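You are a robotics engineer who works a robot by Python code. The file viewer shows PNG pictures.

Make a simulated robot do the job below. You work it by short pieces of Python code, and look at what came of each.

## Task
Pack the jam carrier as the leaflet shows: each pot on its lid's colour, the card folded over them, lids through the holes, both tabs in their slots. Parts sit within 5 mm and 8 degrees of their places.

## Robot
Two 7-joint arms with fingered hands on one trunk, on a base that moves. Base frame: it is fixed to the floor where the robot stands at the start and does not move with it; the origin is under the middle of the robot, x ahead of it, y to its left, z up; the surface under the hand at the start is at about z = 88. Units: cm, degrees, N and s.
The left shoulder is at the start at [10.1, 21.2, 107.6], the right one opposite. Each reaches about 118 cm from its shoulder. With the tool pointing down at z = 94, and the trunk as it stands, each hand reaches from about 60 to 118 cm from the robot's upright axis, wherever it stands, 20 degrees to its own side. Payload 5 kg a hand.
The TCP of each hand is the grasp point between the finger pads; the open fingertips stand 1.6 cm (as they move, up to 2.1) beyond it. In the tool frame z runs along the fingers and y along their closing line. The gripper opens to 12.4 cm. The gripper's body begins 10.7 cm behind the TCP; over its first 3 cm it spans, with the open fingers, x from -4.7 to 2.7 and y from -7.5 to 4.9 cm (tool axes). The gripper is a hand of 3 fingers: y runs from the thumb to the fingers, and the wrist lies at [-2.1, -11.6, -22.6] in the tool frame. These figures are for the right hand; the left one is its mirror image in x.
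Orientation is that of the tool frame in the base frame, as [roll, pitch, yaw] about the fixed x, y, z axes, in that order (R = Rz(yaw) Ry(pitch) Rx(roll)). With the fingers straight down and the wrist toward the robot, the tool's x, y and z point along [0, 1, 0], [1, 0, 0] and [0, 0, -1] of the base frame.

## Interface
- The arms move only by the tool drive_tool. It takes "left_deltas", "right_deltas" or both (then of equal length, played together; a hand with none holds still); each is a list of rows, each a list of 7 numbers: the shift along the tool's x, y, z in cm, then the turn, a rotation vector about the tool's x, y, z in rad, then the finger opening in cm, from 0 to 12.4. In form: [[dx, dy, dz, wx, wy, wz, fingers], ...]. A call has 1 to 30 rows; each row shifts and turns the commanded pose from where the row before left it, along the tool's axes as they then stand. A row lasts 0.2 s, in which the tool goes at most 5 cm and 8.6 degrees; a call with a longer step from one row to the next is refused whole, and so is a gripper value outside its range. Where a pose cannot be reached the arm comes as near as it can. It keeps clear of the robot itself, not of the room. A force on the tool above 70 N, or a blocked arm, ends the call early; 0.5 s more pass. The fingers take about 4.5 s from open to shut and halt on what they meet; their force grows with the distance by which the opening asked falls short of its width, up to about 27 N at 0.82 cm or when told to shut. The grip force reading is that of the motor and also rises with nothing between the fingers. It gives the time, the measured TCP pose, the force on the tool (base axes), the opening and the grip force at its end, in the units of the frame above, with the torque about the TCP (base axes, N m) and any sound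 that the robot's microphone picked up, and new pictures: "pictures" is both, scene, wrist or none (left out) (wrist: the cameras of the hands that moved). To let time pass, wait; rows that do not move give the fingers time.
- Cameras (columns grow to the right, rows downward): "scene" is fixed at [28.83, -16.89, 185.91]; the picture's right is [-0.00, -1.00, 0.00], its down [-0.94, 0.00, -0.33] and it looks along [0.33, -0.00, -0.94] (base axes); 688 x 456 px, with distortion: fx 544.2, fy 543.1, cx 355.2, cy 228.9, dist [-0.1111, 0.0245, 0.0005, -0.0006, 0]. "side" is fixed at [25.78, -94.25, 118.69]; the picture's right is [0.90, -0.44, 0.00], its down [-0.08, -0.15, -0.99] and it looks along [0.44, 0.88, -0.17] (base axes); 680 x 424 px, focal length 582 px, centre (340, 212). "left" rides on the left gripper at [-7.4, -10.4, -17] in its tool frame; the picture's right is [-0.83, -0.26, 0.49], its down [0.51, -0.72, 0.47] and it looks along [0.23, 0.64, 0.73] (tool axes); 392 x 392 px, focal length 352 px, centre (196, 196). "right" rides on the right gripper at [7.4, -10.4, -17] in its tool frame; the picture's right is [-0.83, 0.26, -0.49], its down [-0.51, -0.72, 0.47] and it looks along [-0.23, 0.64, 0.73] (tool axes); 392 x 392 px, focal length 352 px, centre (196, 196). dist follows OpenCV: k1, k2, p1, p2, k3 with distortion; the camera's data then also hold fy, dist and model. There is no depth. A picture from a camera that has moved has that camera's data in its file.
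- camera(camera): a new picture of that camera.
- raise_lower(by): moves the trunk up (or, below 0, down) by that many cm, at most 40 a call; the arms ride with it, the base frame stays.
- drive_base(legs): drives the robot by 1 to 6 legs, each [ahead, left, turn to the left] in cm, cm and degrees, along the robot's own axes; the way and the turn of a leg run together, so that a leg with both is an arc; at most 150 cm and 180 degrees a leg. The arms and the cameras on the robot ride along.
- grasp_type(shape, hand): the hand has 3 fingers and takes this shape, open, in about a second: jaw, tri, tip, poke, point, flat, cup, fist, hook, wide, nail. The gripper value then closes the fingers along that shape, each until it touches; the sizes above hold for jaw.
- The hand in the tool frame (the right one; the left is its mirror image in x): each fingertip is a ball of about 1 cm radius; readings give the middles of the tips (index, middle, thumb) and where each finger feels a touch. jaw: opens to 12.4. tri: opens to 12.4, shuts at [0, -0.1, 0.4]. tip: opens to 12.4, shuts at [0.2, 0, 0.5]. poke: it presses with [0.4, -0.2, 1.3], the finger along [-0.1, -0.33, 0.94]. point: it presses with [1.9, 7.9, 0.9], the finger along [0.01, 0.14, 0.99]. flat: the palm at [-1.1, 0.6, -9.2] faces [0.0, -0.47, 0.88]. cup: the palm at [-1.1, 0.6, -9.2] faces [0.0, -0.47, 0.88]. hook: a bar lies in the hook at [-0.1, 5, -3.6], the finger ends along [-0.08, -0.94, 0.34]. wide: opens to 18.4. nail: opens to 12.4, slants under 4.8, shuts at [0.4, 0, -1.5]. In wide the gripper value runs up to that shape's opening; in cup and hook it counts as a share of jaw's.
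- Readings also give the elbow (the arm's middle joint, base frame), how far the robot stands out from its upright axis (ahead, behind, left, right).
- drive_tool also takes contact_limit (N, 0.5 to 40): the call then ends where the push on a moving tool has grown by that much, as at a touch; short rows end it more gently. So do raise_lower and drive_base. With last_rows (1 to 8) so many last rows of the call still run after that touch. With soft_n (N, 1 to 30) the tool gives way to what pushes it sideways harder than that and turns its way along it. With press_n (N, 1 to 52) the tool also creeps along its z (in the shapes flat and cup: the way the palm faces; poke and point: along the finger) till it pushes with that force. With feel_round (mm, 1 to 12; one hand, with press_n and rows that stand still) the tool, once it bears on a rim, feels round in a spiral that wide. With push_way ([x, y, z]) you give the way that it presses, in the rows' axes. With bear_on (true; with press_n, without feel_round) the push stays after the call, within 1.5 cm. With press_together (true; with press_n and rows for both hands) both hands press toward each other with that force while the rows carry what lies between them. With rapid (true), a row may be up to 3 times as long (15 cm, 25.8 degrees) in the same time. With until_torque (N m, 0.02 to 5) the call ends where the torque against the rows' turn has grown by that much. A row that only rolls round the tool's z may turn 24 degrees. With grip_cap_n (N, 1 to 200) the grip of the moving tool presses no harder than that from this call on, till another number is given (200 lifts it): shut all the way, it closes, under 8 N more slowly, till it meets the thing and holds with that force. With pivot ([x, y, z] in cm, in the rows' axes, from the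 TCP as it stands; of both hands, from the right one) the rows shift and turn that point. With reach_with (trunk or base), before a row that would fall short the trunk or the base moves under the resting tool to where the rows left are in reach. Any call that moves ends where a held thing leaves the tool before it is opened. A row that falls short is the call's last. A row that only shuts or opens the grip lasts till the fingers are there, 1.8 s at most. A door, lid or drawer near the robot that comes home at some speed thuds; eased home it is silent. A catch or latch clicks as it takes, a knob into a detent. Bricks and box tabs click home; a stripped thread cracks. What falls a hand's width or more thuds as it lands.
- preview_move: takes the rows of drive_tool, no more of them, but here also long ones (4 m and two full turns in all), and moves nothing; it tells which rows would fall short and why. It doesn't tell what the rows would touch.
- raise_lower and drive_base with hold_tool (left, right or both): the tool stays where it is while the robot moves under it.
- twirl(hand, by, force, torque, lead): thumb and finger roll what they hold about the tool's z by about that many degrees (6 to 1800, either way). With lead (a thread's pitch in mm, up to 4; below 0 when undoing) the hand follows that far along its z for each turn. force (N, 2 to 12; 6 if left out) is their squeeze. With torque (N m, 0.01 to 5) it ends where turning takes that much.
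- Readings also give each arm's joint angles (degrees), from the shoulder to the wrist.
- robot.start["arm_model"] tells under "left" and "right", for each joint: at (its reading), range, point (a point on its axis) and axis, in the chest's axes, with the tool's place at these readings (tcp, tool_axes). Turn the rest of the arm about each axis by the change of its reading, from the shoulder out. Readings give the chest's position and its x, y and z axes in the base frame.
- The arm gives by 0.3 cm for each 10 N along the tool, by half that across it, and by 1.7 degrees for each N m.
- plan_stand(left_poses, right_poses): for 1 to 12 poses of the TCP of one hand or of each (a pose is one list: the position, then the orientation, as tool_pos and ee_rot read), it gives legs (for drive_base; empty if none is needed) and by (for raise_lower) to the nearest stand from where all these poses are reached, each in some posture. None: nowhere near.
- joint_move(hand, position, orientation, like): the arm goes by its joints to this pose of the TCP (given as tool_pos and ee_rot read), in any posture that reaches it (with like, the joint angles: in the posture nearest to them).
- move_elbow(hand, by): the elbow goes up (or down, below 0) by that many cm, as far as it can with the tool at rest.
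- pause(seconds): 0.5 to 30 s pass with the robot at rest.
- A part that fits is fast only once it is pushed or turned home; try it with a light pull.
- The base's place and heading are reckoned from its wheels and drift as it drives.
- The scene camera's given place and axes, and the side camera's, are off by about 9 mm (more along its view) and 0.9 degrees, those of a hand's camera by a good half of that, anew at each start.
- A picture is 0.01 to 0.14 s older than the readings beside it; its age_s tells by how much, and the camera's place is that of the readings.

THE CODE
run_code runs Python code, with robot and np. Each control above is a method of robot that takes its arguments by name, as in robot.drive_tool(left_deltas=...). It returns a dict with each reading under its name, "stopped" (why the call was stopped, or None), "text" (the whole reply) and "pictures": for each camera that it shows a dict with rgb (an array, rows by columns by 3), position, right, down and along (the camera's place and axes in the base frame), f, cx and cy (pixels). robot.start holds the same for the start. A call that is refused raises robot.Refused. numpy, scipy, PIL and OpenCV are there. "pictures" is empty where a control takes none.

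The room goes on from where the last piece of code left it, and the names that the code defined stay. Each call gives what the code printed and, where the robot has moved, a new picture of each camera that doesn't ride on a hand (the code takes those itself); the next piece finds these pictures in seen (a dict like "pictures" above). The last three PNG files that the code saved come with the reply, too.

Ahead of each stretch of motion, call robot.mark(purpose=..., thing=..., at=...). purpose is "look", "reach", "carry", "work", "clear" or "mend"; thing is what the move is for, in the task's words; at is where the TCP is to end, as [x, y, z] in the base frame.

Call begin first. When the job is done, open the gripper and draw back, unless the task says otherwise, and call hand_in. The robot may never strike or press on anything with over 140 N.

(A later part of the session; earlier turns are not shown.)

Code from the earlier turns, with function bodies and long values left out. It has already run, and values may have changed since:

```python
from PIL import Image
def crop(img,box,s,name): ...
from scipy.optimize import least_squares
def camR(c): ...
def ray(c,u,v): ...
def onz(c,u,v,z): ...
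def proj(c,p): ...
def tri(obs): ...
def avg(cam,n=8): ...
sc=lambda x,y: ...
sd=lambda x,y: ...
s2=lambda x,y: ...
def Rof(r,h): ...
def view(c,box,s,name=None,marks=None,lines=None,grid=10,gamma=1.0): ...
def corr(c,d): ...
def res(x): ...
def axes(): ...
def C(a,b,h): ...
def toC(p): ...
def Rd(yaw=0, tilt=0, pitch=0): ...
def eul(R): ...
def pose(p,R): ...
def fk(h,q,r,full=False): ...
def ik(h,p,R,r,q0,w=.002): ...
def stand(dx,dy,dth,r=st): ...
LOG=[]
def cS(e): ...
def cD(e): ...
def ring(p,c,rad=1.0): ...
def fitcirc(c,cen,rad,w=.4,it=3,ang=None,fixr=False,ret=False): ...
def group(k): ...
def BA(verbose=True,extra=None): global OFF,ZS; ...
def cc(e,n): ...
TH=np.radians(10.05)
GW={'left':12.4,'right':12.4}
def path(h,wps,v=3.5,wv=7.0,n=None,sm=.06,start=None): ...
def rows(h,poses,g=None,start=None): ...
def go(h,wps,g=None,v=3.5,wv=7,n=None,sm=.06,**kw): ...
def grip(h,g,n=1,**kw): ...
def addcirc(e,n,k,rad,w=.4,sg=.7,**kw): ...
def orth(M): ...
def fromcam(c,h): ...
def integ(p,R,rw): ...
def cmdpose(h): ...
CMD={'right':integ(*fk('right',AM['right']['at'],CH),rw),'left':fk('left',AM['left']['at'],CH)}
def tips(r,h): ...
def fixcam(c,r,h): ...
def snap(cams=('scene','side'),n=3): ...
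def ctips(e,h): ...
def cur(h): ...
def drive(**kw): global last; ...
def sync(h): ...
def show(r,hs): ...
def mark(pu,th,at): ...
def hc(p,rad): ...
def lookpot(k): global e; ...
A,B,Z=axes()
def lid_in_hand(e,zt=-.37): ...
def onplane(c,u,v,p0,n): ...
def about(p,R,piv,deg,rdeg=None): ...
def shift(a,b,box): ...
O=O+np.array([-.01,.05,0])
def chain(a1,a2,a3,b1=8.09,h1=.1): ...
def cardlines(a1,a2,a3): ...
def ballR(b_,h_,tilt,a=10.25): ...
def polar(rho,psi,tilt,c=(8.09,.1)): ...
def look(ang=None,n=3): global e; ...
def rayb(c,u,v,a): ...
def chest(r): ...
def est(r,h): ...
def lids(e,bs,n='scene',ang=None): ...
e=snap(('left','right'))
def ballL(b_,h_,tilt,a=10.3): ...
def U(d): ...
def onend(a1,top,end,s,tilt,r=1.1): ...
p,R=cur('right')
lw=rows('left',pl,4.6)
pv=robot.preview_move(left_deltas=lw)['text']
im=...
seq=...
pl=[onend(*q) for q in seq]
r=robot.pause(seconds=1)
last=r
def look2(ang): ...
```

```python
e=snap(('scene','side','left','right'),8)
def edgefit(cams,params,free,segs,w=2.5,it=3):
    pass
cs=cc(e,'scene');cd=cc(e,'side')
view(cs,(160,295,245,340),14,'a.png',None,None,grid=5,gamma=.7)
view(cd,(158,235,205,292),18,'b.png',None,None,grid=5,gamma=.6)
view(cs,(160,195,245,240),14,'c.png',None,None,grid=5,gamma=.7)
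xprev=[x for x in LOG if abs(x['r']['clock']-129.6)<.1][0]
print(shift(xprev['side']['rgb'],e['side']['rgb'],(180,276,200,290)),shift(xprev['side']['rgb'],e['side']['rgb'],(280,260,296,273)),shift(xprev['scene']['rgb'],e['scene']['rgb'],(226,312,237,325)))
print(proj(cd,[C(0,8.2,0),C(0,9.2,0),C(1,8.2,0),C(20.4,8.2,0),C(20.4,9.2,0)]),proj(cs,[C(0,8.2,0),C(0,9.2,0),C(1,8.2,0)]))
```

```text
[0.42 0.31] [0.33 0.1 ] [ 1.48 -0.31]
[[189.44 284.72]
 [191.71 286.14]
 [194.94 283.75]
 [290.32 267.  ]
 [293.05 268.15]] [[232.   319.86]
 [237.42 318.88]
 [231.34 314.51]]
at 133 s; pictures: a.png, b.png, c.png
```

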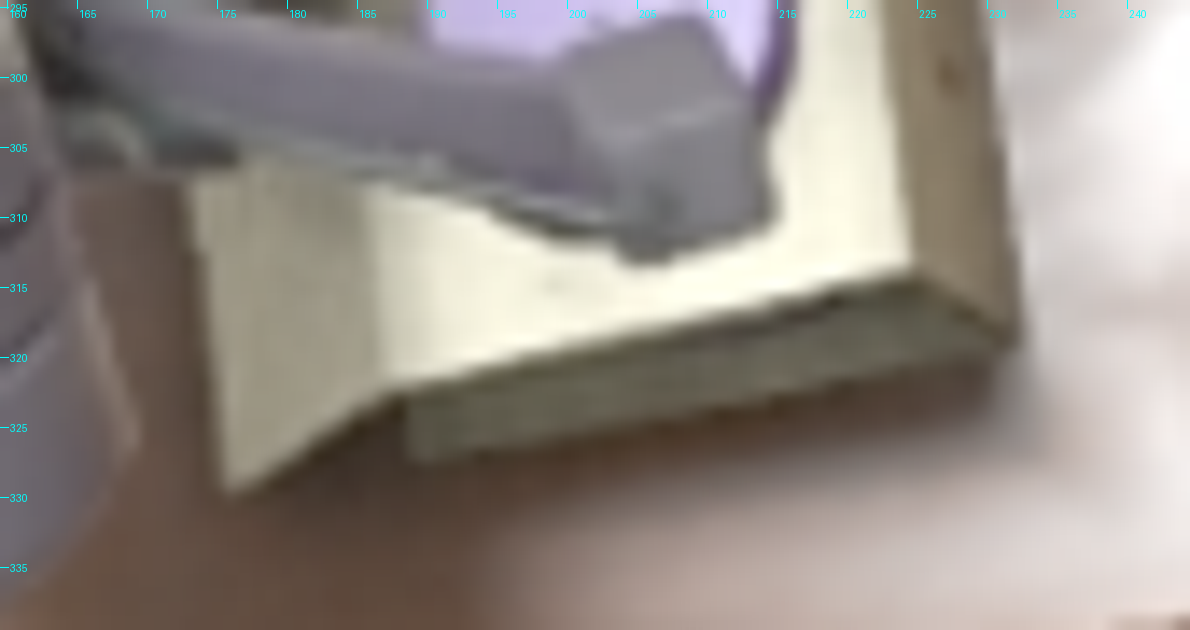

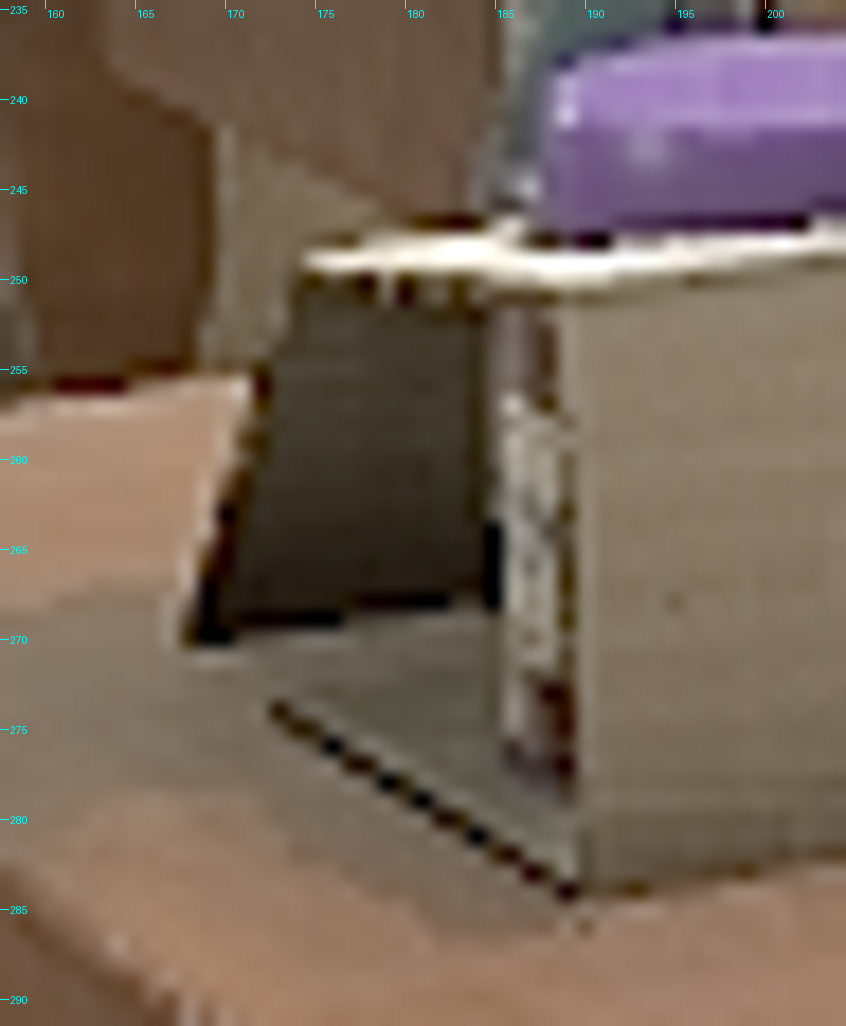

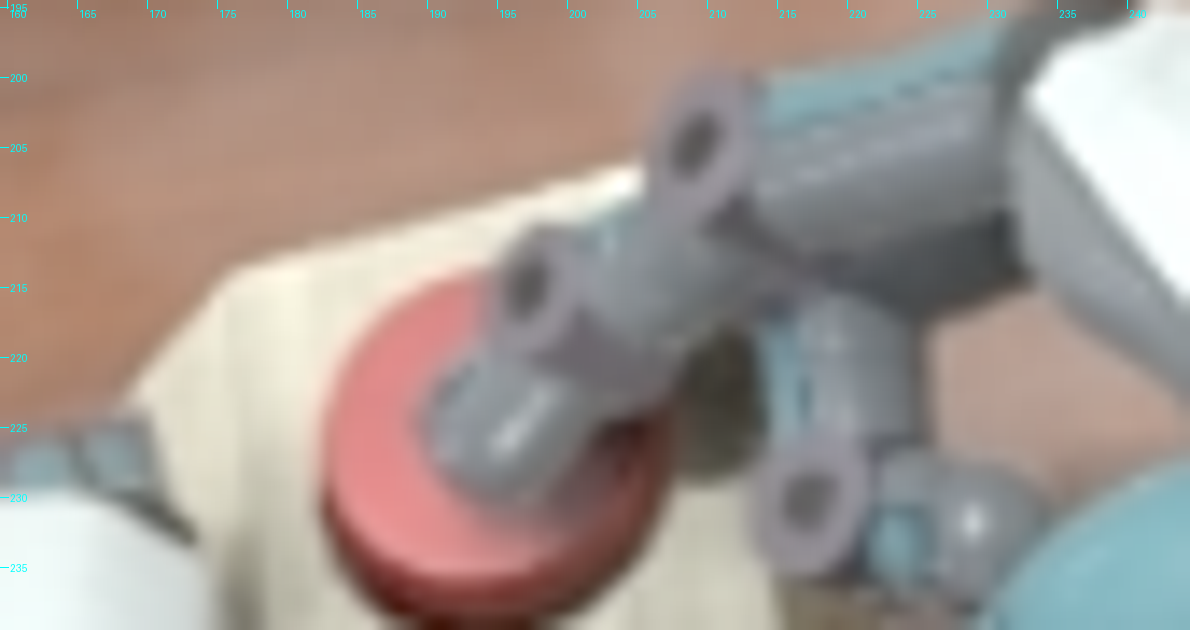

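```python
O=O+.22*B;TH+=np.radians(.25);A,B,Z=axes()
def tri_near(su,sv,du,dv): return toC(tri([(cc(e,'scene'),su,sv),(cc(e,'side'),du,dv)])[0])
print(tri_near(175.5,329.7,167.8,270),tri_near(186.5,322,174,249),tri_near(188.6,327.6,172.3,273.3),tri_near(224.5,313.3,188.5,250.5))
print([toC(t) for t in tips(last,'left')])
pl=[onend(*q) for q in[(91,189.5,231,3.6,8,1.15),(92,189.5,229,4.2,9,1.15),(92,189.5,229.5,4.7,10,1.15),(91.5,189.5,231,4.8,10,1.15)]]
print([toC(p+R@[-.33,0,-1.5]) for p,R in pl])
drive(left_deltas=rows('left',pl,4.6))
def strut(psi,lift=0): return 180+np.degrees(np.arcsin((6.11-(6.1*np.sin(np.radians(psi))+.05+lift))/6.75))
pl=[onend(90.5,min(189.5,strut(ps_)),180+ps_,s,10,1.12) for ps_,s in[(53,4.78),(56,4.72),(59,4.65),(62,4.58),(65,4.5),(68,4.42),(70,4.35)]]
drive(left_deltas=rows('left',pl,4.6),contact_limit=6)
r=robot.pause(seconds=1);last=r;show(r,['left','right'])
look2((90,93,67))
```

```text
[ 0.01 -2.41  0.21] [0.04 1.04 4.93] [-0.03 -0.    0.15] [0.03 7.99 6.08]
[array([13.6 , -1.4 ,  3.49]), array([ 9.94, -2.39,  7.9 ]), array([ 6.95, -1.53,  3.71])]
[array([10.3 , -1.83,  2.92]), array([10.3 , -2.4 ,  2.58]), array([10.3 , -2.7 ,  2.17]), array([10.3 , -2.64,  1.99])]
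t 134.2 stopped: None {'left_touch': [None, None, [-1.1, -2.62, -0.6]], 'right_still pressing with': 9, 'right_touch': [None, None, [-0.7, -3.01, 1.54]]}
  left [54.35 17.61 88.86] card [10.23 -3.24  0.81] lag [-0.07  0.    0.24] [-180.   -10.   100.1] F [0.4, 1.1, 2.8] T [-0.03, 0.06, -0.02] w 4.62 0.1 [[-0.29, 3.31, -1.44], [1.32, -0.41, -5.73], [-0.24, -3.45, -1.56]] [130.1, 31.6, -88.1, 122.2, 57.0, -99.8, 83.7]
  resync left [ 0.05 -0.16 -0.28]
t 135.5 stopped: stopped in row 4 (left hand): the force on the tool changed by as much as was asked; the commanded pose now lies on the row's line, as far along as the tool got {'left_touch': [[-0.94, 2.97, -0.43], None, [-0.95, -2.68, -0.56]], 'right_still pressing with': 9, 'right_touch': [None, None, [-0.66, -2.99, 1.57]], 'stopped in row 4 (left hand)': "the force on the tool changed by as much as was asked; the commanded pose now lies on the row's line, as far along as the tool got"}
  left [54.39 17.43 88.72] card [10.24 -3.05  0.67] lag [-0.05  0.16  0.28] [-180.  -10.  100.] F [-2.4, 3.6, 3.6] T [-0.09, 0.0, -0.05] w 4.54 0.0 [[-0.29, 3.31, -1.44], [1.32, -0.41, -5.73], [-0.22, -3.37, -1.59]] [130.3, 31.4, -88.7, 122.1, 56.9, -99.3, 84.0]
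t 136.5 stopped: None {'left_mean force': [-2.83, 4.17, 4.21], 'left_touch': [[-0.9, 3.02, -0.52], None, [-1.02, -2.7, -0.68]], 'right_mean force': [0.37, -1.41, 8.46], 'right_still pressing with': 9, 'right_touch': [None, None, [-0.71, -3.05, 1.57]]}
  left [54.46 17.5  88.72] card [10.32 -3.11  0.67] lag [0.01 0.23 0.28] [-180.  -10.  100.] F [-3.2, 4.5, 3.5] T [-0.07, 0.03, -0.15] w 4.54 0.1 [[-0.31, 3.34, -1.41], [1.32, -0.41, -5.73], [-0.22, -3.37, -1.59]] [130.3, 31.5, -88.7, 122.0, 56.9, -99.2, 83.9]
  right [59.24  9.65 96.27] card [13.62  5.47  8.22] lag [-0.05 -0.04  0.45] [-178.3  -66.7   98.6] F [1.4, -2.1, 9.2] T [0.02, 0.26, 0.03] w 3.4 0.1 [[0.1, 2.56, 0.51], [-1.26, -0.4, -5.72], [0.09, -2.71, 0.43]] [-15.4, 122.6, 38.0, 123.5, 128.8, 8.2, 45.9]
at 136 s; pictures: scene, side, a.png, b.png, c.png
```

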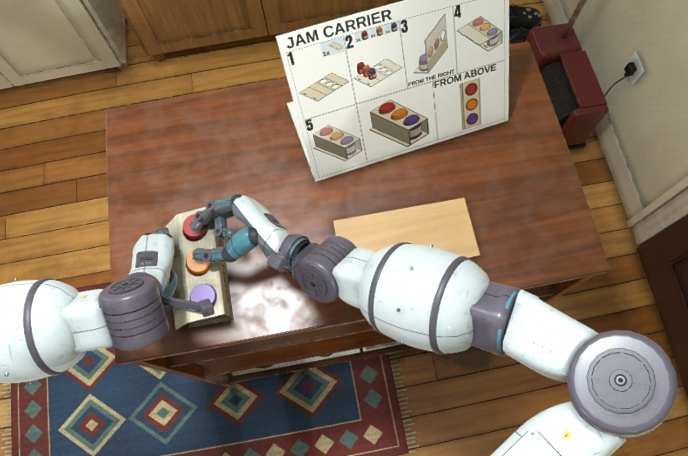

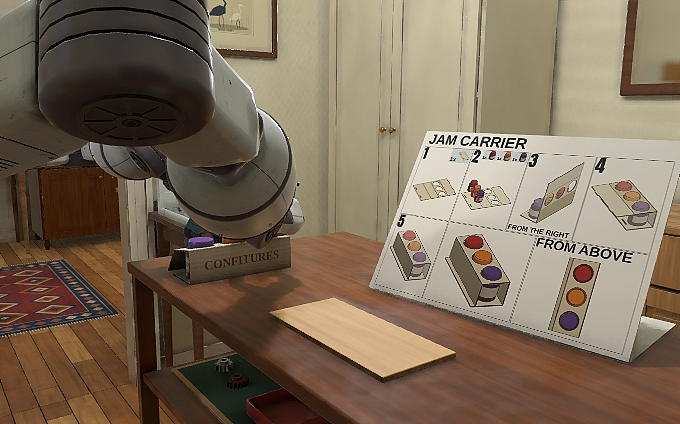

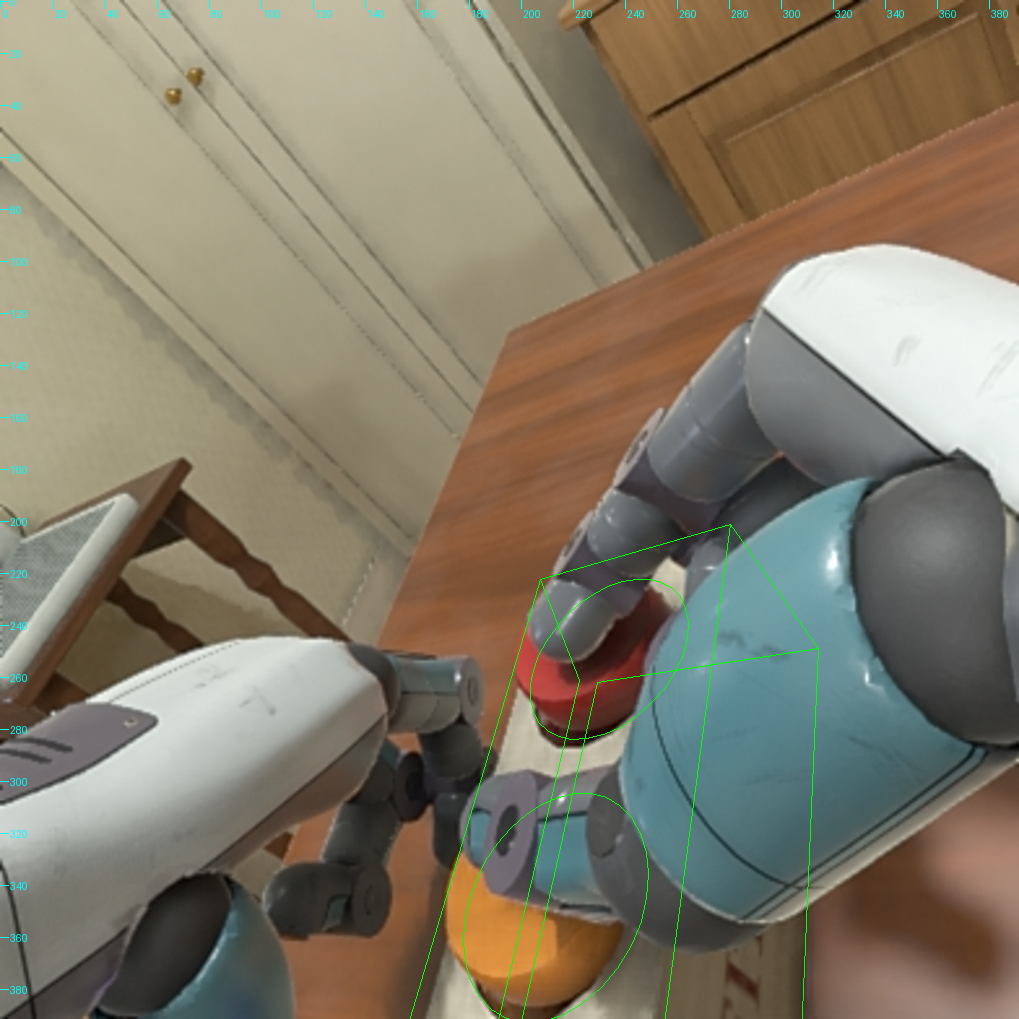

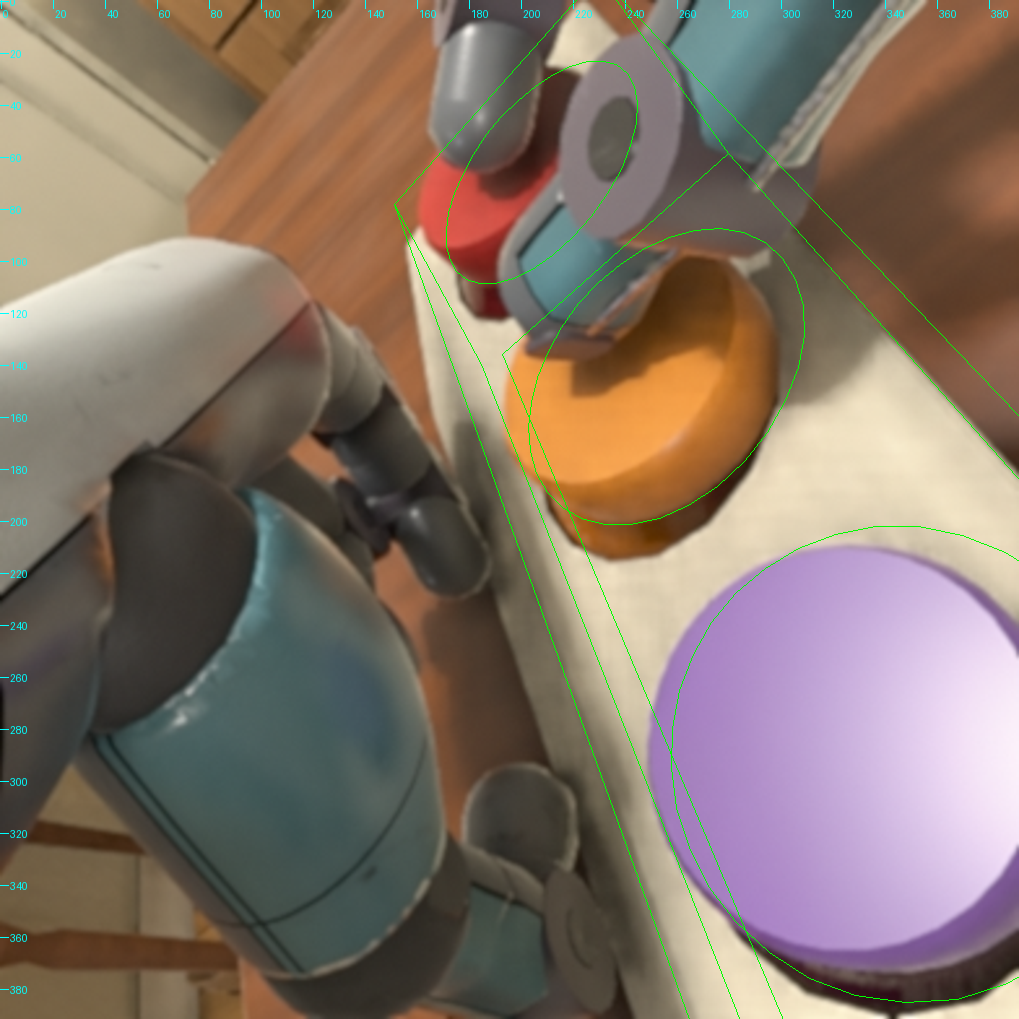

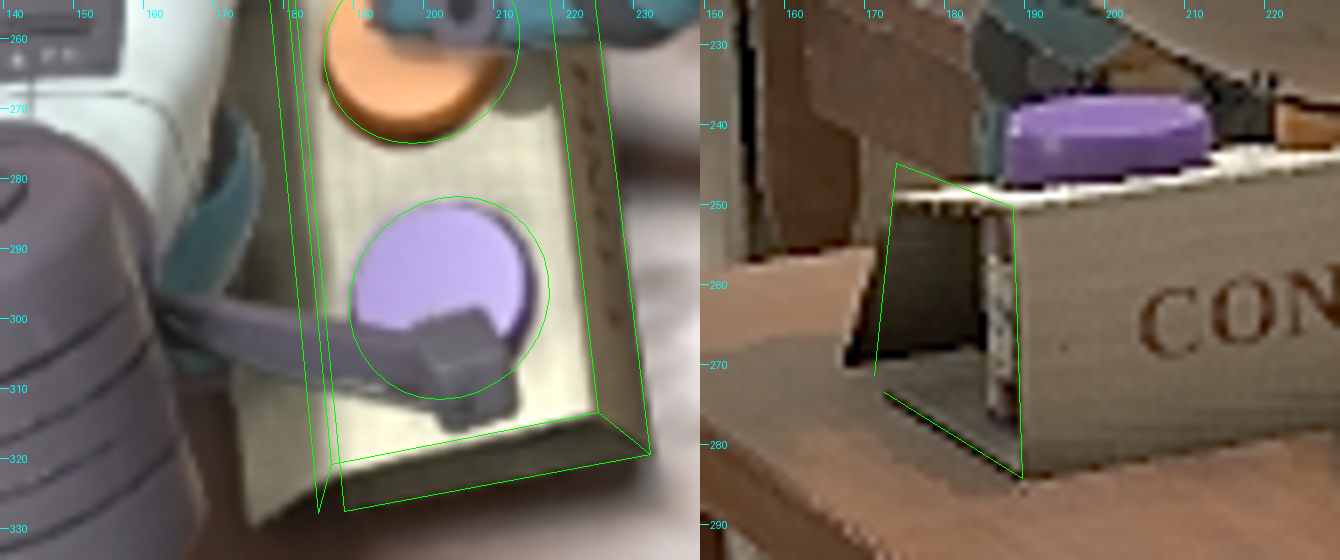

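```python
p,R=cur('right');mark('work','orange pot: hold it down',p)
grip('right',GW['right'],n=4,press_n=16,bear_on=True,push_way=[float(v) for v in R.T@-Z])
mark('work','card: fold the end panel in',ballL(.2,2.3,-12)[0])
pl=[ballL(b_,h_,t_,10.2) for b_,h_,t_ in[(-2.5,2.0,13),(-2.5,2.02,17),(-2.42,2.05,20),(-2.25,2.12,20),(-2.05,2.2,19),(-1.85,2.3,17),(-1.65,2.38,14),(-1.45,2.45,11),(-1.3,2.5,9)]]
lw=rows('left',pl,4.6);pv=robot.preview_move(left_deltas=lw)['text'];print(pv);assert 'every row' in pv
drive(left_deltas=lw,contact_limit=12)
r=robot.pause(seconds=1);last=r;show(r,['left','right'])
look2((90,88,72))
view(cc(e,'side'),(158,235,205,292),16,'a.png',None,None,grid=5,gamma=.6)
```

```text
resync right [ 0.03  0.12 -0.72]
t 137.7 stopped: None {'left_mean force': [-2.74, 4.7, 3.37], 'left_touch': [None, None, [-0.93, -2.77, -0.58]], 'right_mean force': [0.13, -1.35, 13.01], 'right_still pressing with': 16, 'right_touch': [[-0.46, 2.66, 1.6], None, [-0.64, -2.96, 1.62]]}
  right [59.22  9.6  96.12] card [13.6   5.51  8.07] lag [-0.03 -0.12  0.72] [-178.9  -66.9   99.1] F [0.5, -1.5, 15.1] T [0.14, 0.18, 0.0] w 3.12 0.0 [[0.26, 2.49, 0.52], [-1.26, -0.4, -5.72], [0.2, -2.77, 0.41]] [-16.0, 122.5, 38.3, 123.5, 128.4, 8.5, 45.9]
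every row is in reach
left fingertips at the last pose, as now bent (base frame): [[57.9, 16.3, 90.5], [54.1, 16.5, 95.0], [51.4, 15.1, 90.7]]
  resync left [-0.02 -0.33  0.02]
t 140.1 stopped: None {'left_touch': [[-0.79, 2.97, -0.61], None, [-0.88, -2.7, -0.55]], 'right_still pressing with': 16, 'right_touch': [[-0.6, 2.82, 1.46], None, [-0.57, -3.01, 1.56]]}
  left [54.58 16.55 89.14] card [10.27 -2.16  1.09] lag [ 0.02  0.33 -0.02] [-179.9   -9.   100.5] F [-3.8, 10.8, 5.3] T [-0.12, 0.06, -0.11] w 4.64 0.0 [[-0.4, 3.38, -1.51], [1.32, -0.41, -5.73], [-0.15, -3.35, -1.56]] [136.1, 30.5, -94.4, 121.6, 60.2, -94.8, 87.8]
t 141.2 stopped: None {'left_mean force': [-3.12, 10.61, 5.22], 'left_touch': [[-0.9, 2.93, -0.75], None, [-0.97, -2.73, -0.74]], 'right_mean force': [0.68, -1.54, 15.95], 'right_still pressing with': 16, 'right_touch': [[-0.62, 2.78, 1.51], None, [-0.53, -3.04, 1.44]]}
  left [54.61 16.49 89.08] card [10.29 -2.09  1.03] lag [ 0.05  0.27 -0.08] [-180.    -9.   100.2] F [-2.6, 10.2, 3.8] T [-0.11, 0.0, -0.19] w 4.56 0.0 [[-0.26, 3.21, -1.49], [1.32, -0.41, -5.73], [-0.29, -3.44, -1.68]] [136.1, 30.5, -94.4, 121.6, 60.1, -94.6, 87.6]
  right [59.3   9.58 96.1 ] card [13.67  5.54  8.05] lag [ 0.05 -0.13  0.7 ] [-178.8  -66.9   98.8] F [0.7, -1.4, 15.5] T [0.12, 0.2, 0.01] w 3.49 0.1 [[0.03, 2.72, 0.54], [-1.26, -0.4, -5.72], [0.11, -2.78, 0.3]] [-16.1, 122.5, 38.3, 123.4, 128.4, 8.6, 45.9]
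at 141 s; pictures: scene, side, b.png, c.png, a.png
```

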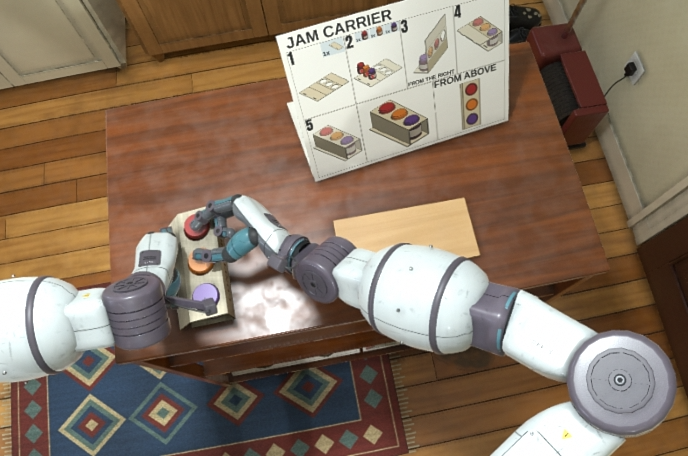

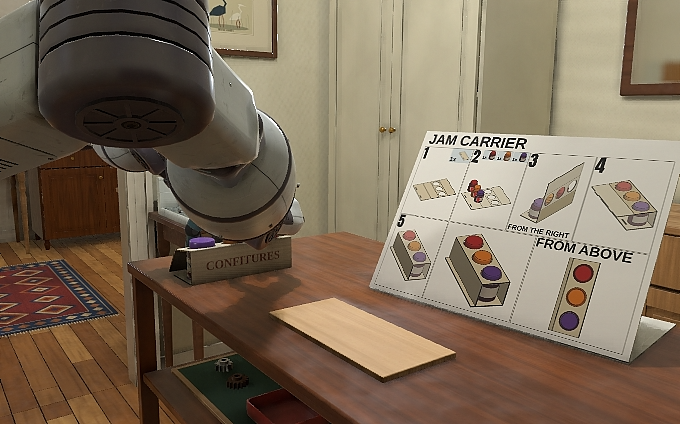

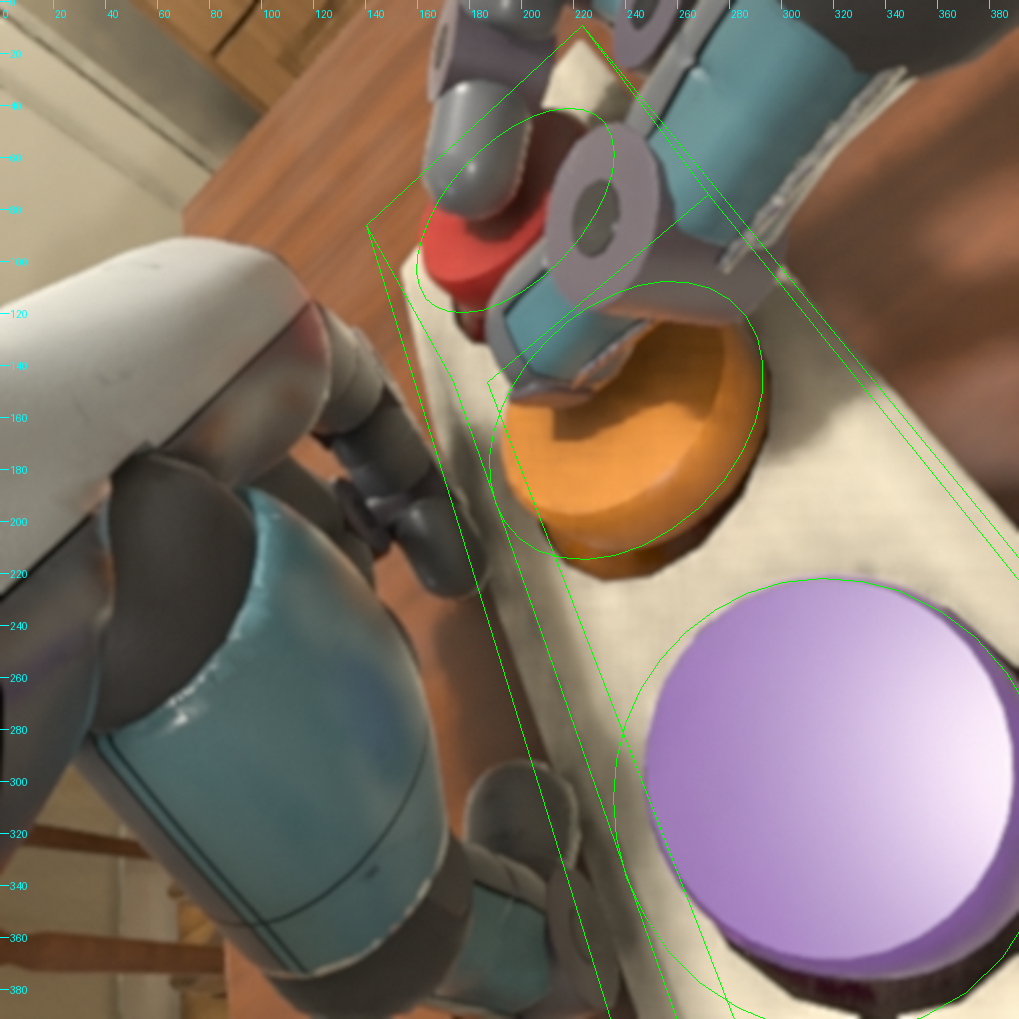

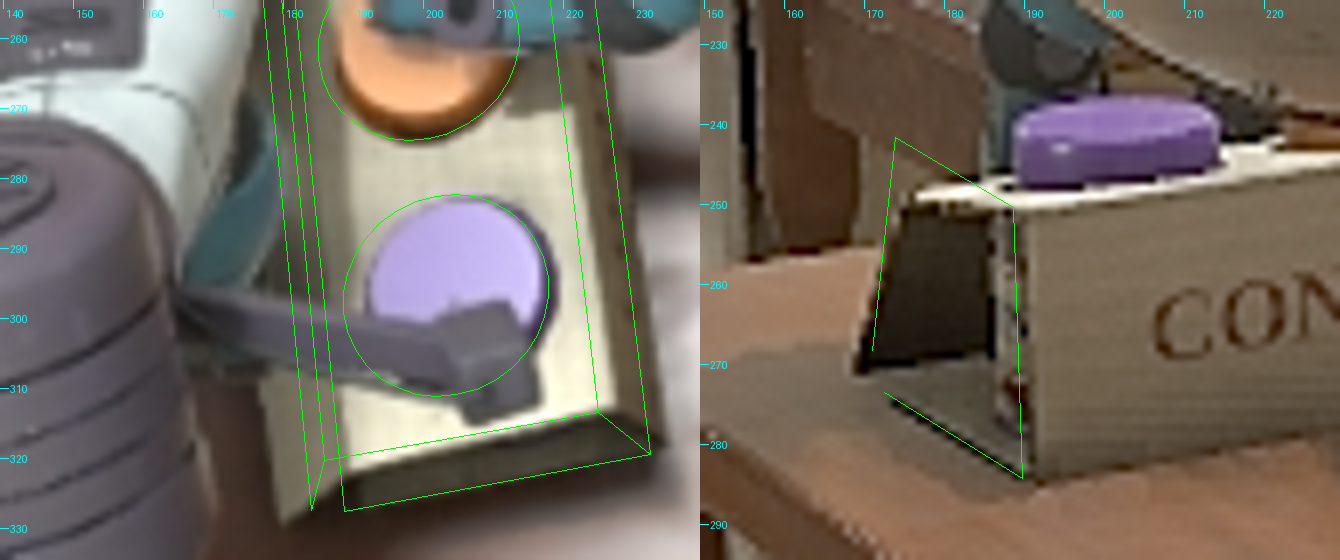

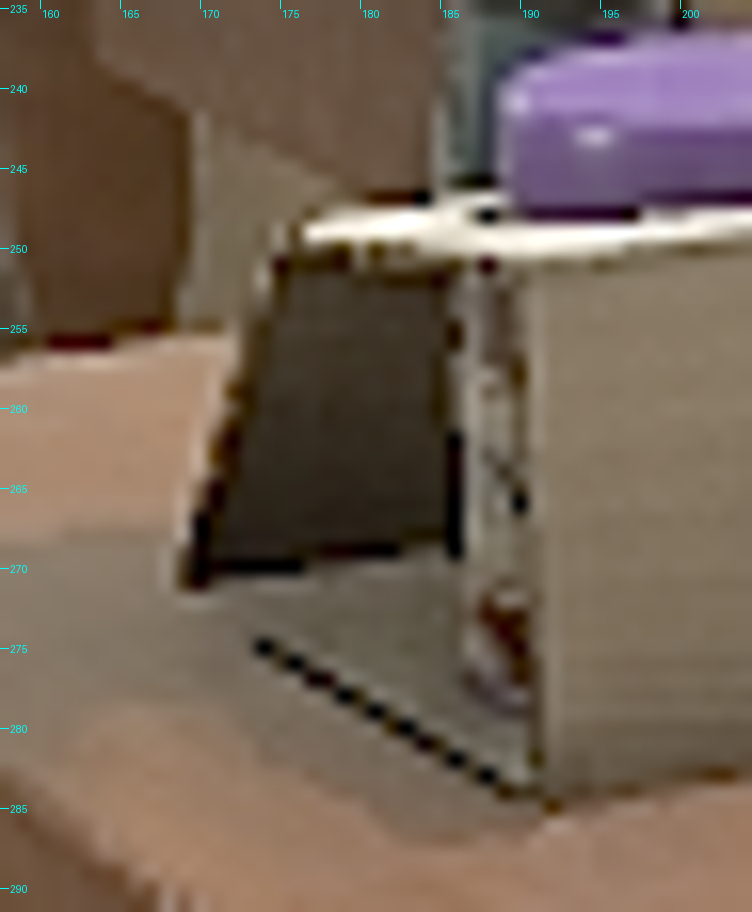

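```python
mark('mend','card: free the end panel from the table',ballL(-4.4,6.8,12)[0])
pl=path('left',[ballL(-2.0,3.2,10,10.2),ballL(-2.8,4.8,12,10.2),ballL(-3.4,6.3,12,10.2),ballL(-4.2,6.8,12,10.2)],v=.9)
drive(left_deltas=rows('left',pl,[4.6]*4+[2.0]))
e=snap(('scene','side','left','right'),6)
cs=cc(e,'scene');cd=cc(e,'side')
view(cs,(145,195,245,340),7,'a.png',None,None,grid=5,gamma=.8)
view(cd,(152,228,205,292),15,'b.png',None,None,grid=5,gamma=.6)
view(cc(e,'left'),(0,0,392,392),2.5,'c.png',grid=20)
x0=[x for x in LOG if abs(x['r']['clock']-108)<.1][0]
def baseshift(e):
    s1=shift(x0['side']['rgb'],e['side']['rgb'],(180,278,200,290));s2=shift(x0['side']['rgb'],e['side']['rgb'],(280,260,296,273));print(s1,s2,shift(x0['scene']['rgb'],e['scene']['rgb'],(226,312,237,325)))
baseshift(e);print([toC(t) for t in ctips(e,'left')])
```

```text
resync left [ 0.1  0.1 -0.1]
t 143.4 stopped: None {'left_touch': [[-0.87, 1.66, -0.3], None, None], 'right_still pressing with': 16, 'right_touch': [[-0.62, 2.75, 1.49], None, [-0.61, -3.03, 1.49]]}
  left [54.14 19.18 93.43] card [10.31 -4.82  5.38] lag [ 0.01 -0.09  0.08] [179.9 -11.9 100.2] F [0.6, 0.0, 0.5] T [0.01, 0.03, -0.03] w 1.8 0.0 [[-0.42, 2.06, -1.37], [1.26, -0.41, -5.93], [-0.34, -2.09, -1.63]] [140.2, 32.6, -93.2, 121.9, 64.2, -96.9, 83.5]
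Traceback (most recent call last):
  File "code56", line 13, in <module>
    baseshift(e);print([toC(t) for t in ctips(e,'left')])
    ~~~~~~~~~^^^
  File "code56", line 12, in baseshift
    s1=shift(x0['side']['rgb'],e['side']['rgb'],(180,278,200,290));s2=shift(x0['side']['rgb'],e['side']['rgb'],(280,260,296,273));print(s1,s2,shift(x0['scene']['rgb'],e['scene']['rgb'],(226,312,237,325)))
                                                                                                                                              ~~~~~^^^^^^^^^^^^^^^^^^^^^^^^^^^^^^^^^^^^^^^^^^^^^^^^^^^^^^^^
  File "code31", line 5, in shift
    _,W=cv2.findTransformECC(A_,g(b),W,cv2.MOTION_TRANSLATION);return (W[:,2]-box[:2]).round(2)
        ~~~~~~~~~~~~~~~~~~~~^^^^^^^^^^^^^^^^^^^^^^^^^^^^^^^^^^
cv2.error: OpenCV(4.12.0) /io/opencv/modules/video/src/ecc.cpp:589: error: (-7:Iterations do not converge) The algorithm stopped before its convergence. The correlation is going to be minimized. Images may be uncorrelated or non-overlapped in function 'findTransformECC'
at 144 s; pictures: scene, side, a.png, b.png, c.png
```

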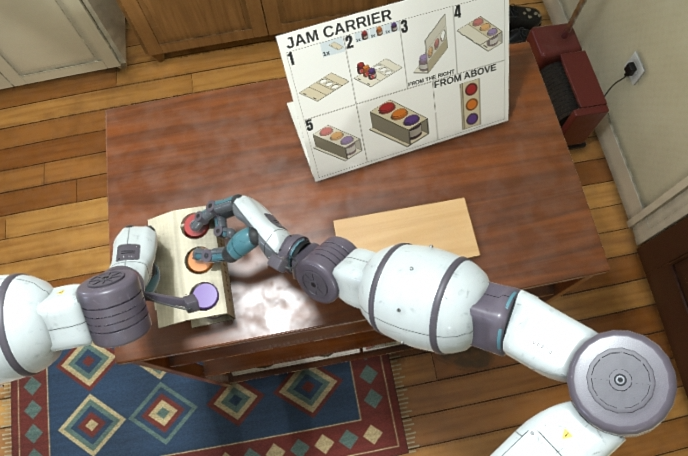

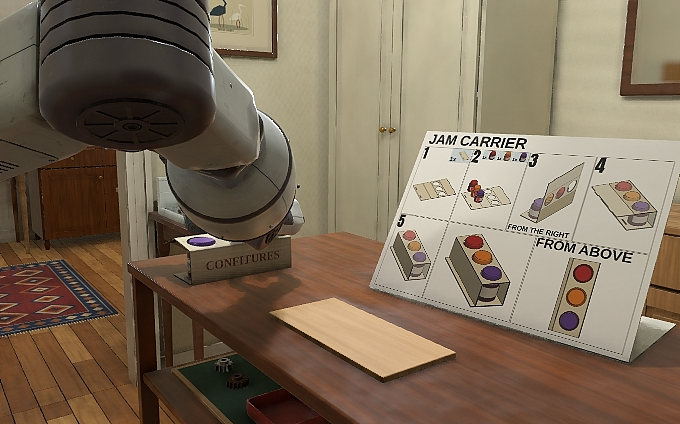

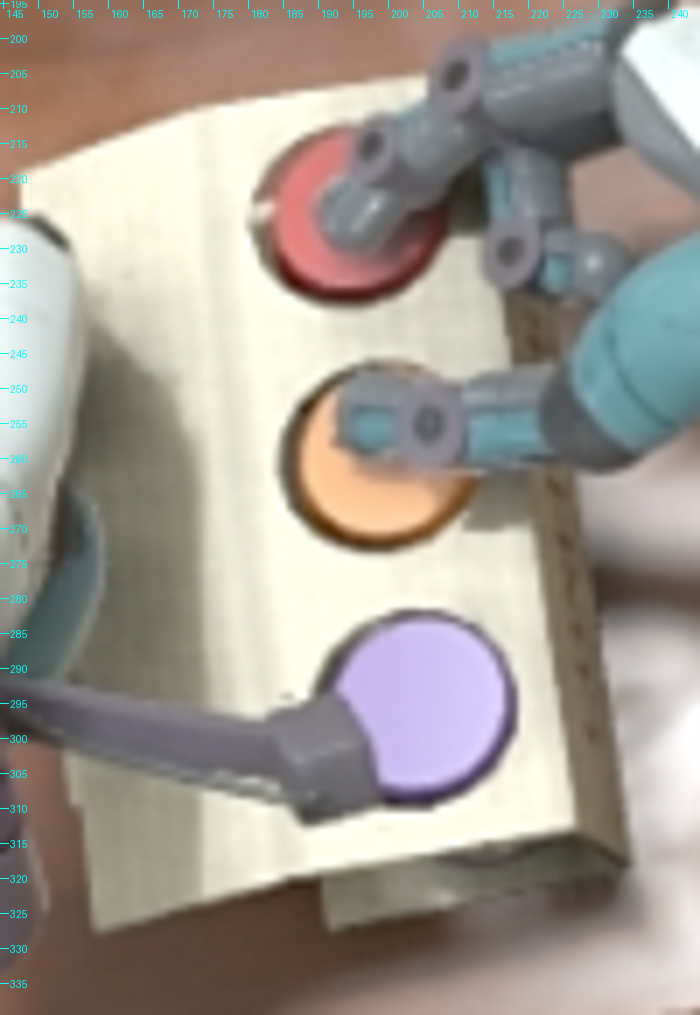

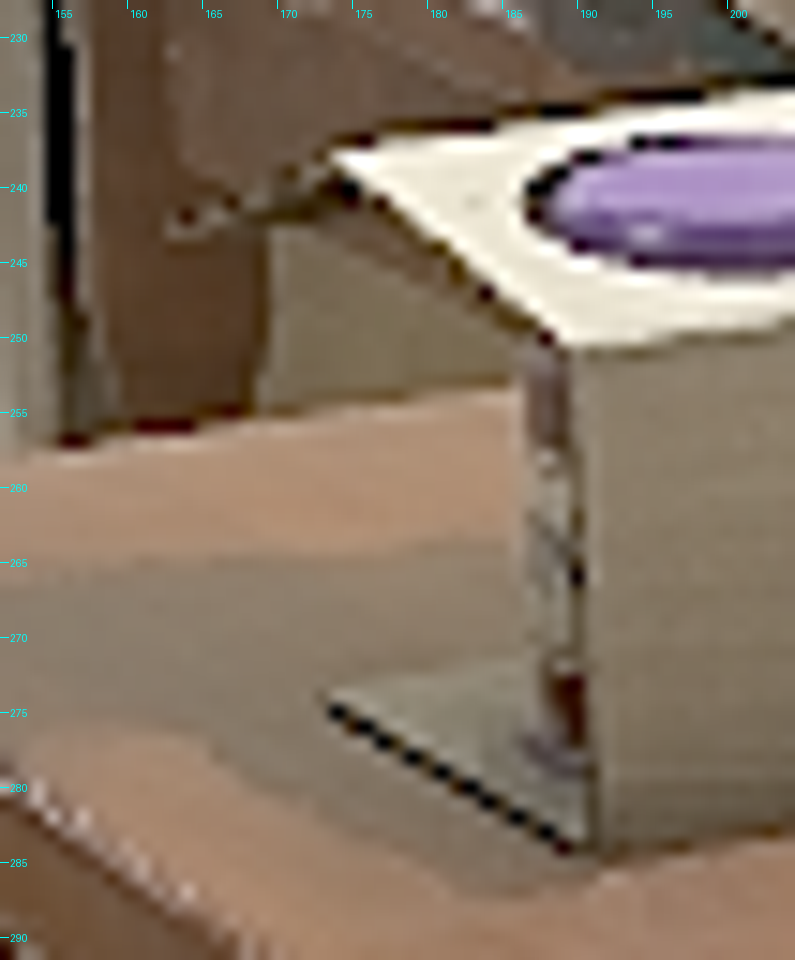

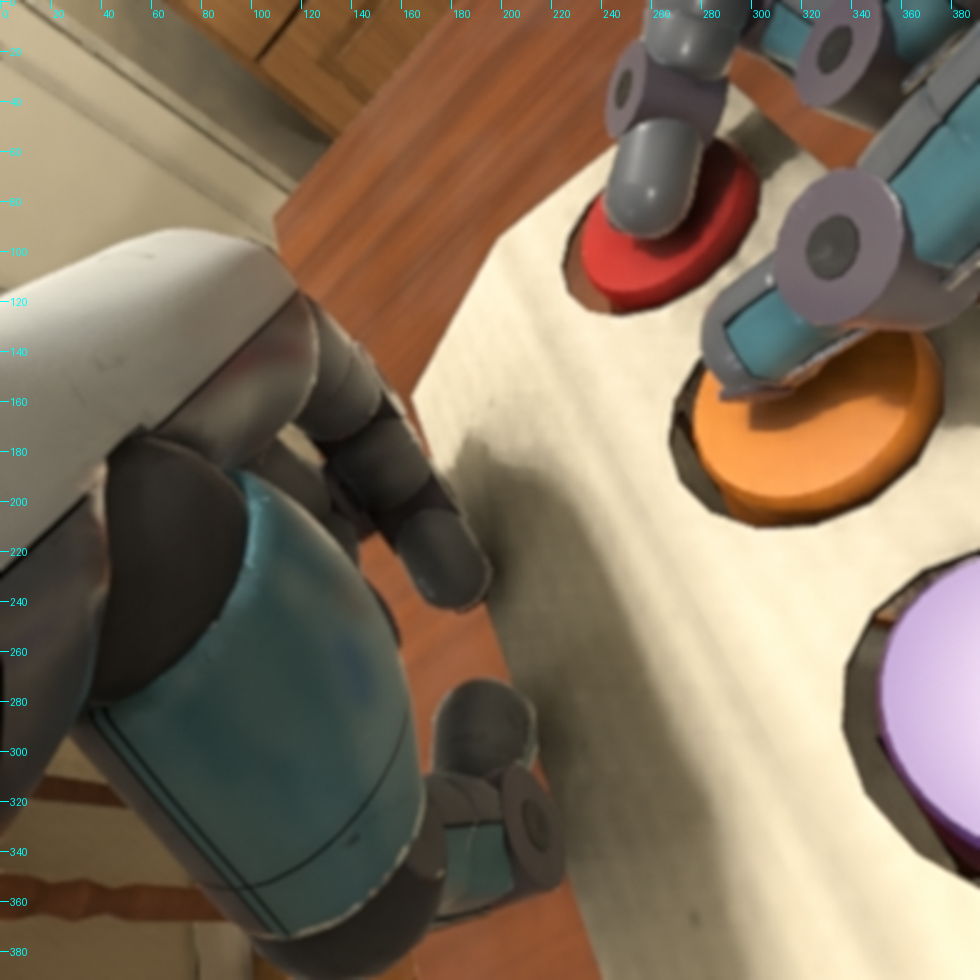

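```python
def fitstate(e,pl_,x0,freebase=True,apply=False):
    global O,TH,A,B,Z
    def pt(x,a,i):
        q=chain(*x[3:]);ang=np.r_[0,np.cumsum(x[3:])]
        if i==0: off=np.array([0,.1])
        elif i==4: off=.1*U(ang[3]-90)
        else: off=.1*(U(ang[i-1]-90)+U(ang[i]-90))/(1+np.cos(np.radians(ang[i]-ang[i-1])))*.7
        b_,h_=q[i]+off;t=TH+np.radians(x[2])
        return O+x[0]*A+x[1]*B+a*np.array([np.cos(t),np.sin(t),0])+b_*np.array([np.sin(t),-np.cos(t),0])+h_*Z
    cams={n:cc(e,n) for n in {p[0] for p in pl_}}
    def f(x):
        r=[(proj(cams[n],pt(x,a,i))[0]-uv)/(.5 if n in('scene','side') else 2.5) for n,a,i,uv in pl_]
        return np.r_[np.concatenate(r),x[:3]/(2 if freebase else .01)]
    o=least_squares(f,np.r_[0,0,0,x0]);x=o.x;print('base',x[:3],'angles',x[3:],np.cumsum(x[3:]),'pts',np.array(chain(*x[3:]))[2:].round(2).tolist(),'res',o.fun[:-3].round(1))
    if apply: O=O+x[0]*A+x[1]*B;TH+=np.radians(x[2]);A,B,Z=axes()
    return x[3:]
ang=fitstate(e,[('scene',0,4,(157.8,327.8)),('scene',0,3,(185,320)),('scene',0,2,(226.7,313.2)),('scene',0,1,(234.4,318.3)),('scene',0,0,(191.3,327.3)),('scene',20.4,4,(147.3,219.3)),('scene',20.4,3,(172.7,210.2)),
('side',0,4,(162.8,242.7)),('side',0,3,(173.3,237.7)),('side',0,2,(189.3,250.7)),('side',0,1,(191,285.2)),('side',0,0,(173.2,274.2)),('left',20.4,4,(164.3,158.7)),('left',20.4,3,(198.7,95.5))],[90,80,25],apply=True)
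print([toC(t) for t in ctips(e,'left')]);p,R=e['left']['tool'];print(toC(p+R@[-0.87,1.66,-0.3]),[toC(t) for t in ctips(e,'right')])
LD=lids(e,(4.7,4.7,4.7),ang=(60,250))
view(cc(e,'left'),(0,0,392,392),2.5,'c.png',None,cardlines(*ang),grid=20)
```

```text
base [-0.1   0.41  1.19] angles [93.14 78.92 27.48] [ 93.14 172.07 199.54] pts [[7.76, 6.1], [1.07, 7.03], [-4.34, 5.11]] res [ 0.1  0.3  0.8 -0.3 -1.9 -0.7  1.4  0.7 -1.   0.5 -0.1  1.   0.3  0.  -0.3 -0.3  0.7  0.2  0.1 -0.9  0.8  0.2 -0.7 -1.2  0.3 -0.8  0.1 -1.1]
[array([12.53, -4.28,  6.66]), array([10.07, -5.04, 11.46]), array([ 8.38, -4.4 ,  6.92])]
[12.12 -4.07  5.51] [array([16.22,  4.94,  8.06]), array([13.07, 11.14,  9.27]), array([10.98,  4.89,  8.16])]
scene [3.63 4.88 7.15] 30
scene [10.18  4.81  7.15] 49
scene [16.77  4.85  7.15] 41
at 144 s; pictures: c.png
```

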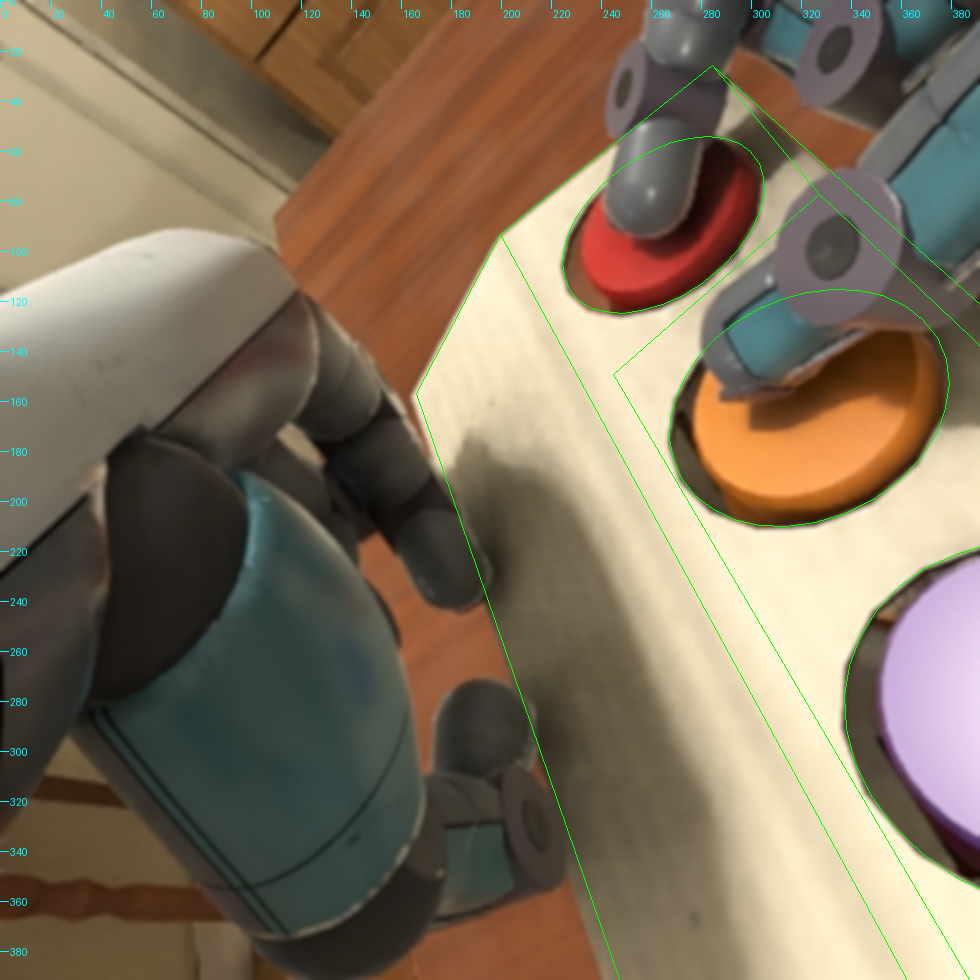

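```python
def ik2(a1,E):
    c2=np.array([8.09,.1])+6.01*U(a1);d=np.array(E)-c2;L=np.linalg.norm(d);c=(L*L-6.75**2-5.75**2)/(2*6.75*5.75)
    if abs(c)>1: return None
    a3=np.degrees(np.arccos(c));top=np.degrees(np.arctan2(d[1],d[0]))%360-np.degrees(np.arctan2(5.75*np.sin(np.radians(a3)),6.75+5.75*c))
    return np.array([a1,top-a1,a3])
def sim(Es,s0=(91,77,27),k=.75,y=19):
    s=np.array(s0,float)
    for E in Es:
        best=None
        for a1 in np.arange(84.5,94,.25):
            q=ik2(a1,E)
            if q is None: continue
            d=np.abs(q-s);en=np.where(d<y,d*d/2,y*d-y*y/2).sum()
            if best is None or en<best[0]: best=(en,q)
        q=best[1];s=np.clip(s,q-y,q+y);M=k*(q-s);c=chain(*q)
        J=np.array([[-(E[1]-c[i][1]),E[0]-c[i][0]] for i in(2,3)]);F=np.linalg.solve(J,M[1:])
        tab=c[4]+.33*U(q.sum())
        print(np.array(E),'wall %.1f top %.1f psi %.0f'%(q[0],q[0]+q[1],q.sum()-180),'M',M.round(1),'F %.1f dir %.0f'%(np.linalg.norm(F),np.degrees(np.arctan2(F[1],F[0]))),'tab',tab)
sim([(-4.2,5.5),(-4.0,4.9),(-3.7,4.3),(-3.3,3.7),(-2.8,3.1),(-2.2,2.55),(-1.6,2.1),(-1.0,1.8),(-.4,1.55),(.2,1.45),(.7,1.4),(1.2,1.4),(1.2,1.0),(1.2,.6)])
```

```text
[-4.2  5.5] wall 91.8 top 169.9 psi 18 M [0.6 0.8 1. ] F 0.4 dir -6 tab [-4.51  5.4 ]
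[-4.   4.9] wall 90.8 top 171.9 psi 22 M [-0.2  3.1  2.4] F 0.6 dir -18 tab [-4.31  4.78]
[-3.7  4.3] wall 89.2 top 173.8 psi 26 M [-1.3  5.6  4.1] F 1.0 dir -20 tab [-4.    4.15]
[-3.3  3.7] wall 87.5 top 175.2 psi 31 M [-2.6  8.   6.6] F 1.7 dir -12 tab [-3.58  3.53]
[-2.8  3.1] wall 85.5 top 176.4 psi 36 M [-4.1 10.4  9.8] F 2.5 dir -6 tab [-3.07  2.9 ]
[-2.2   2.55] wall 84.5 top 176.0 psi 44 M [-4.9 10.9 14.2] F 3.8 dir 4 tab [-2.44  2.32]
[-1.6  2.1] wall 84.5 top 175.3 psi 52 M [-4.9 10.4 14.2] F 3.4 dir 5 tab [-1.8   1.84]
[-1.   1.8] wall 84.5 top 174.4 psi 59 M [-4.9  9.7 14.2] F 3.1 dir 7 tab [-1.17  1.52]
[-0.4   1.55] wall 84.5 top 173.9 psi 66 M [-4.9  9.3 14.2] F 2.9 dir 8 tab [-0.54  1.25]
[0.2  1.45] wall 84.5 top 172.9 psi 72 M [-4.9  8.5 14.2] F 2.8 dir 10 tab [0.1  1.14]
[0.7 1.4] wall 84.5 top 172.1 psi 77 M [-4.9  8.  14.2] F 2.7 dir 12 tab [0.63 1.08]
[1.2 1.4] wall 84.5 top 171.4 psi 82 M [-4.9  7.4 14.2] F 2.7 dir 14 tab [1.15 1.07]
[1.2 1. ] wall 85.2 top 174.7 psi 83 M [-4.3  9.3 12.7] F 2.3 dir 7 tab [1.16 0.67]
[1.2 0.6] wall 87.5 top 178.0 psi 86 M [-2.6 10.2 12.2] F 2.1 dir 6 tab [1.18 0.27]
at 144 s; pictures: none, as the robot has not moved
```

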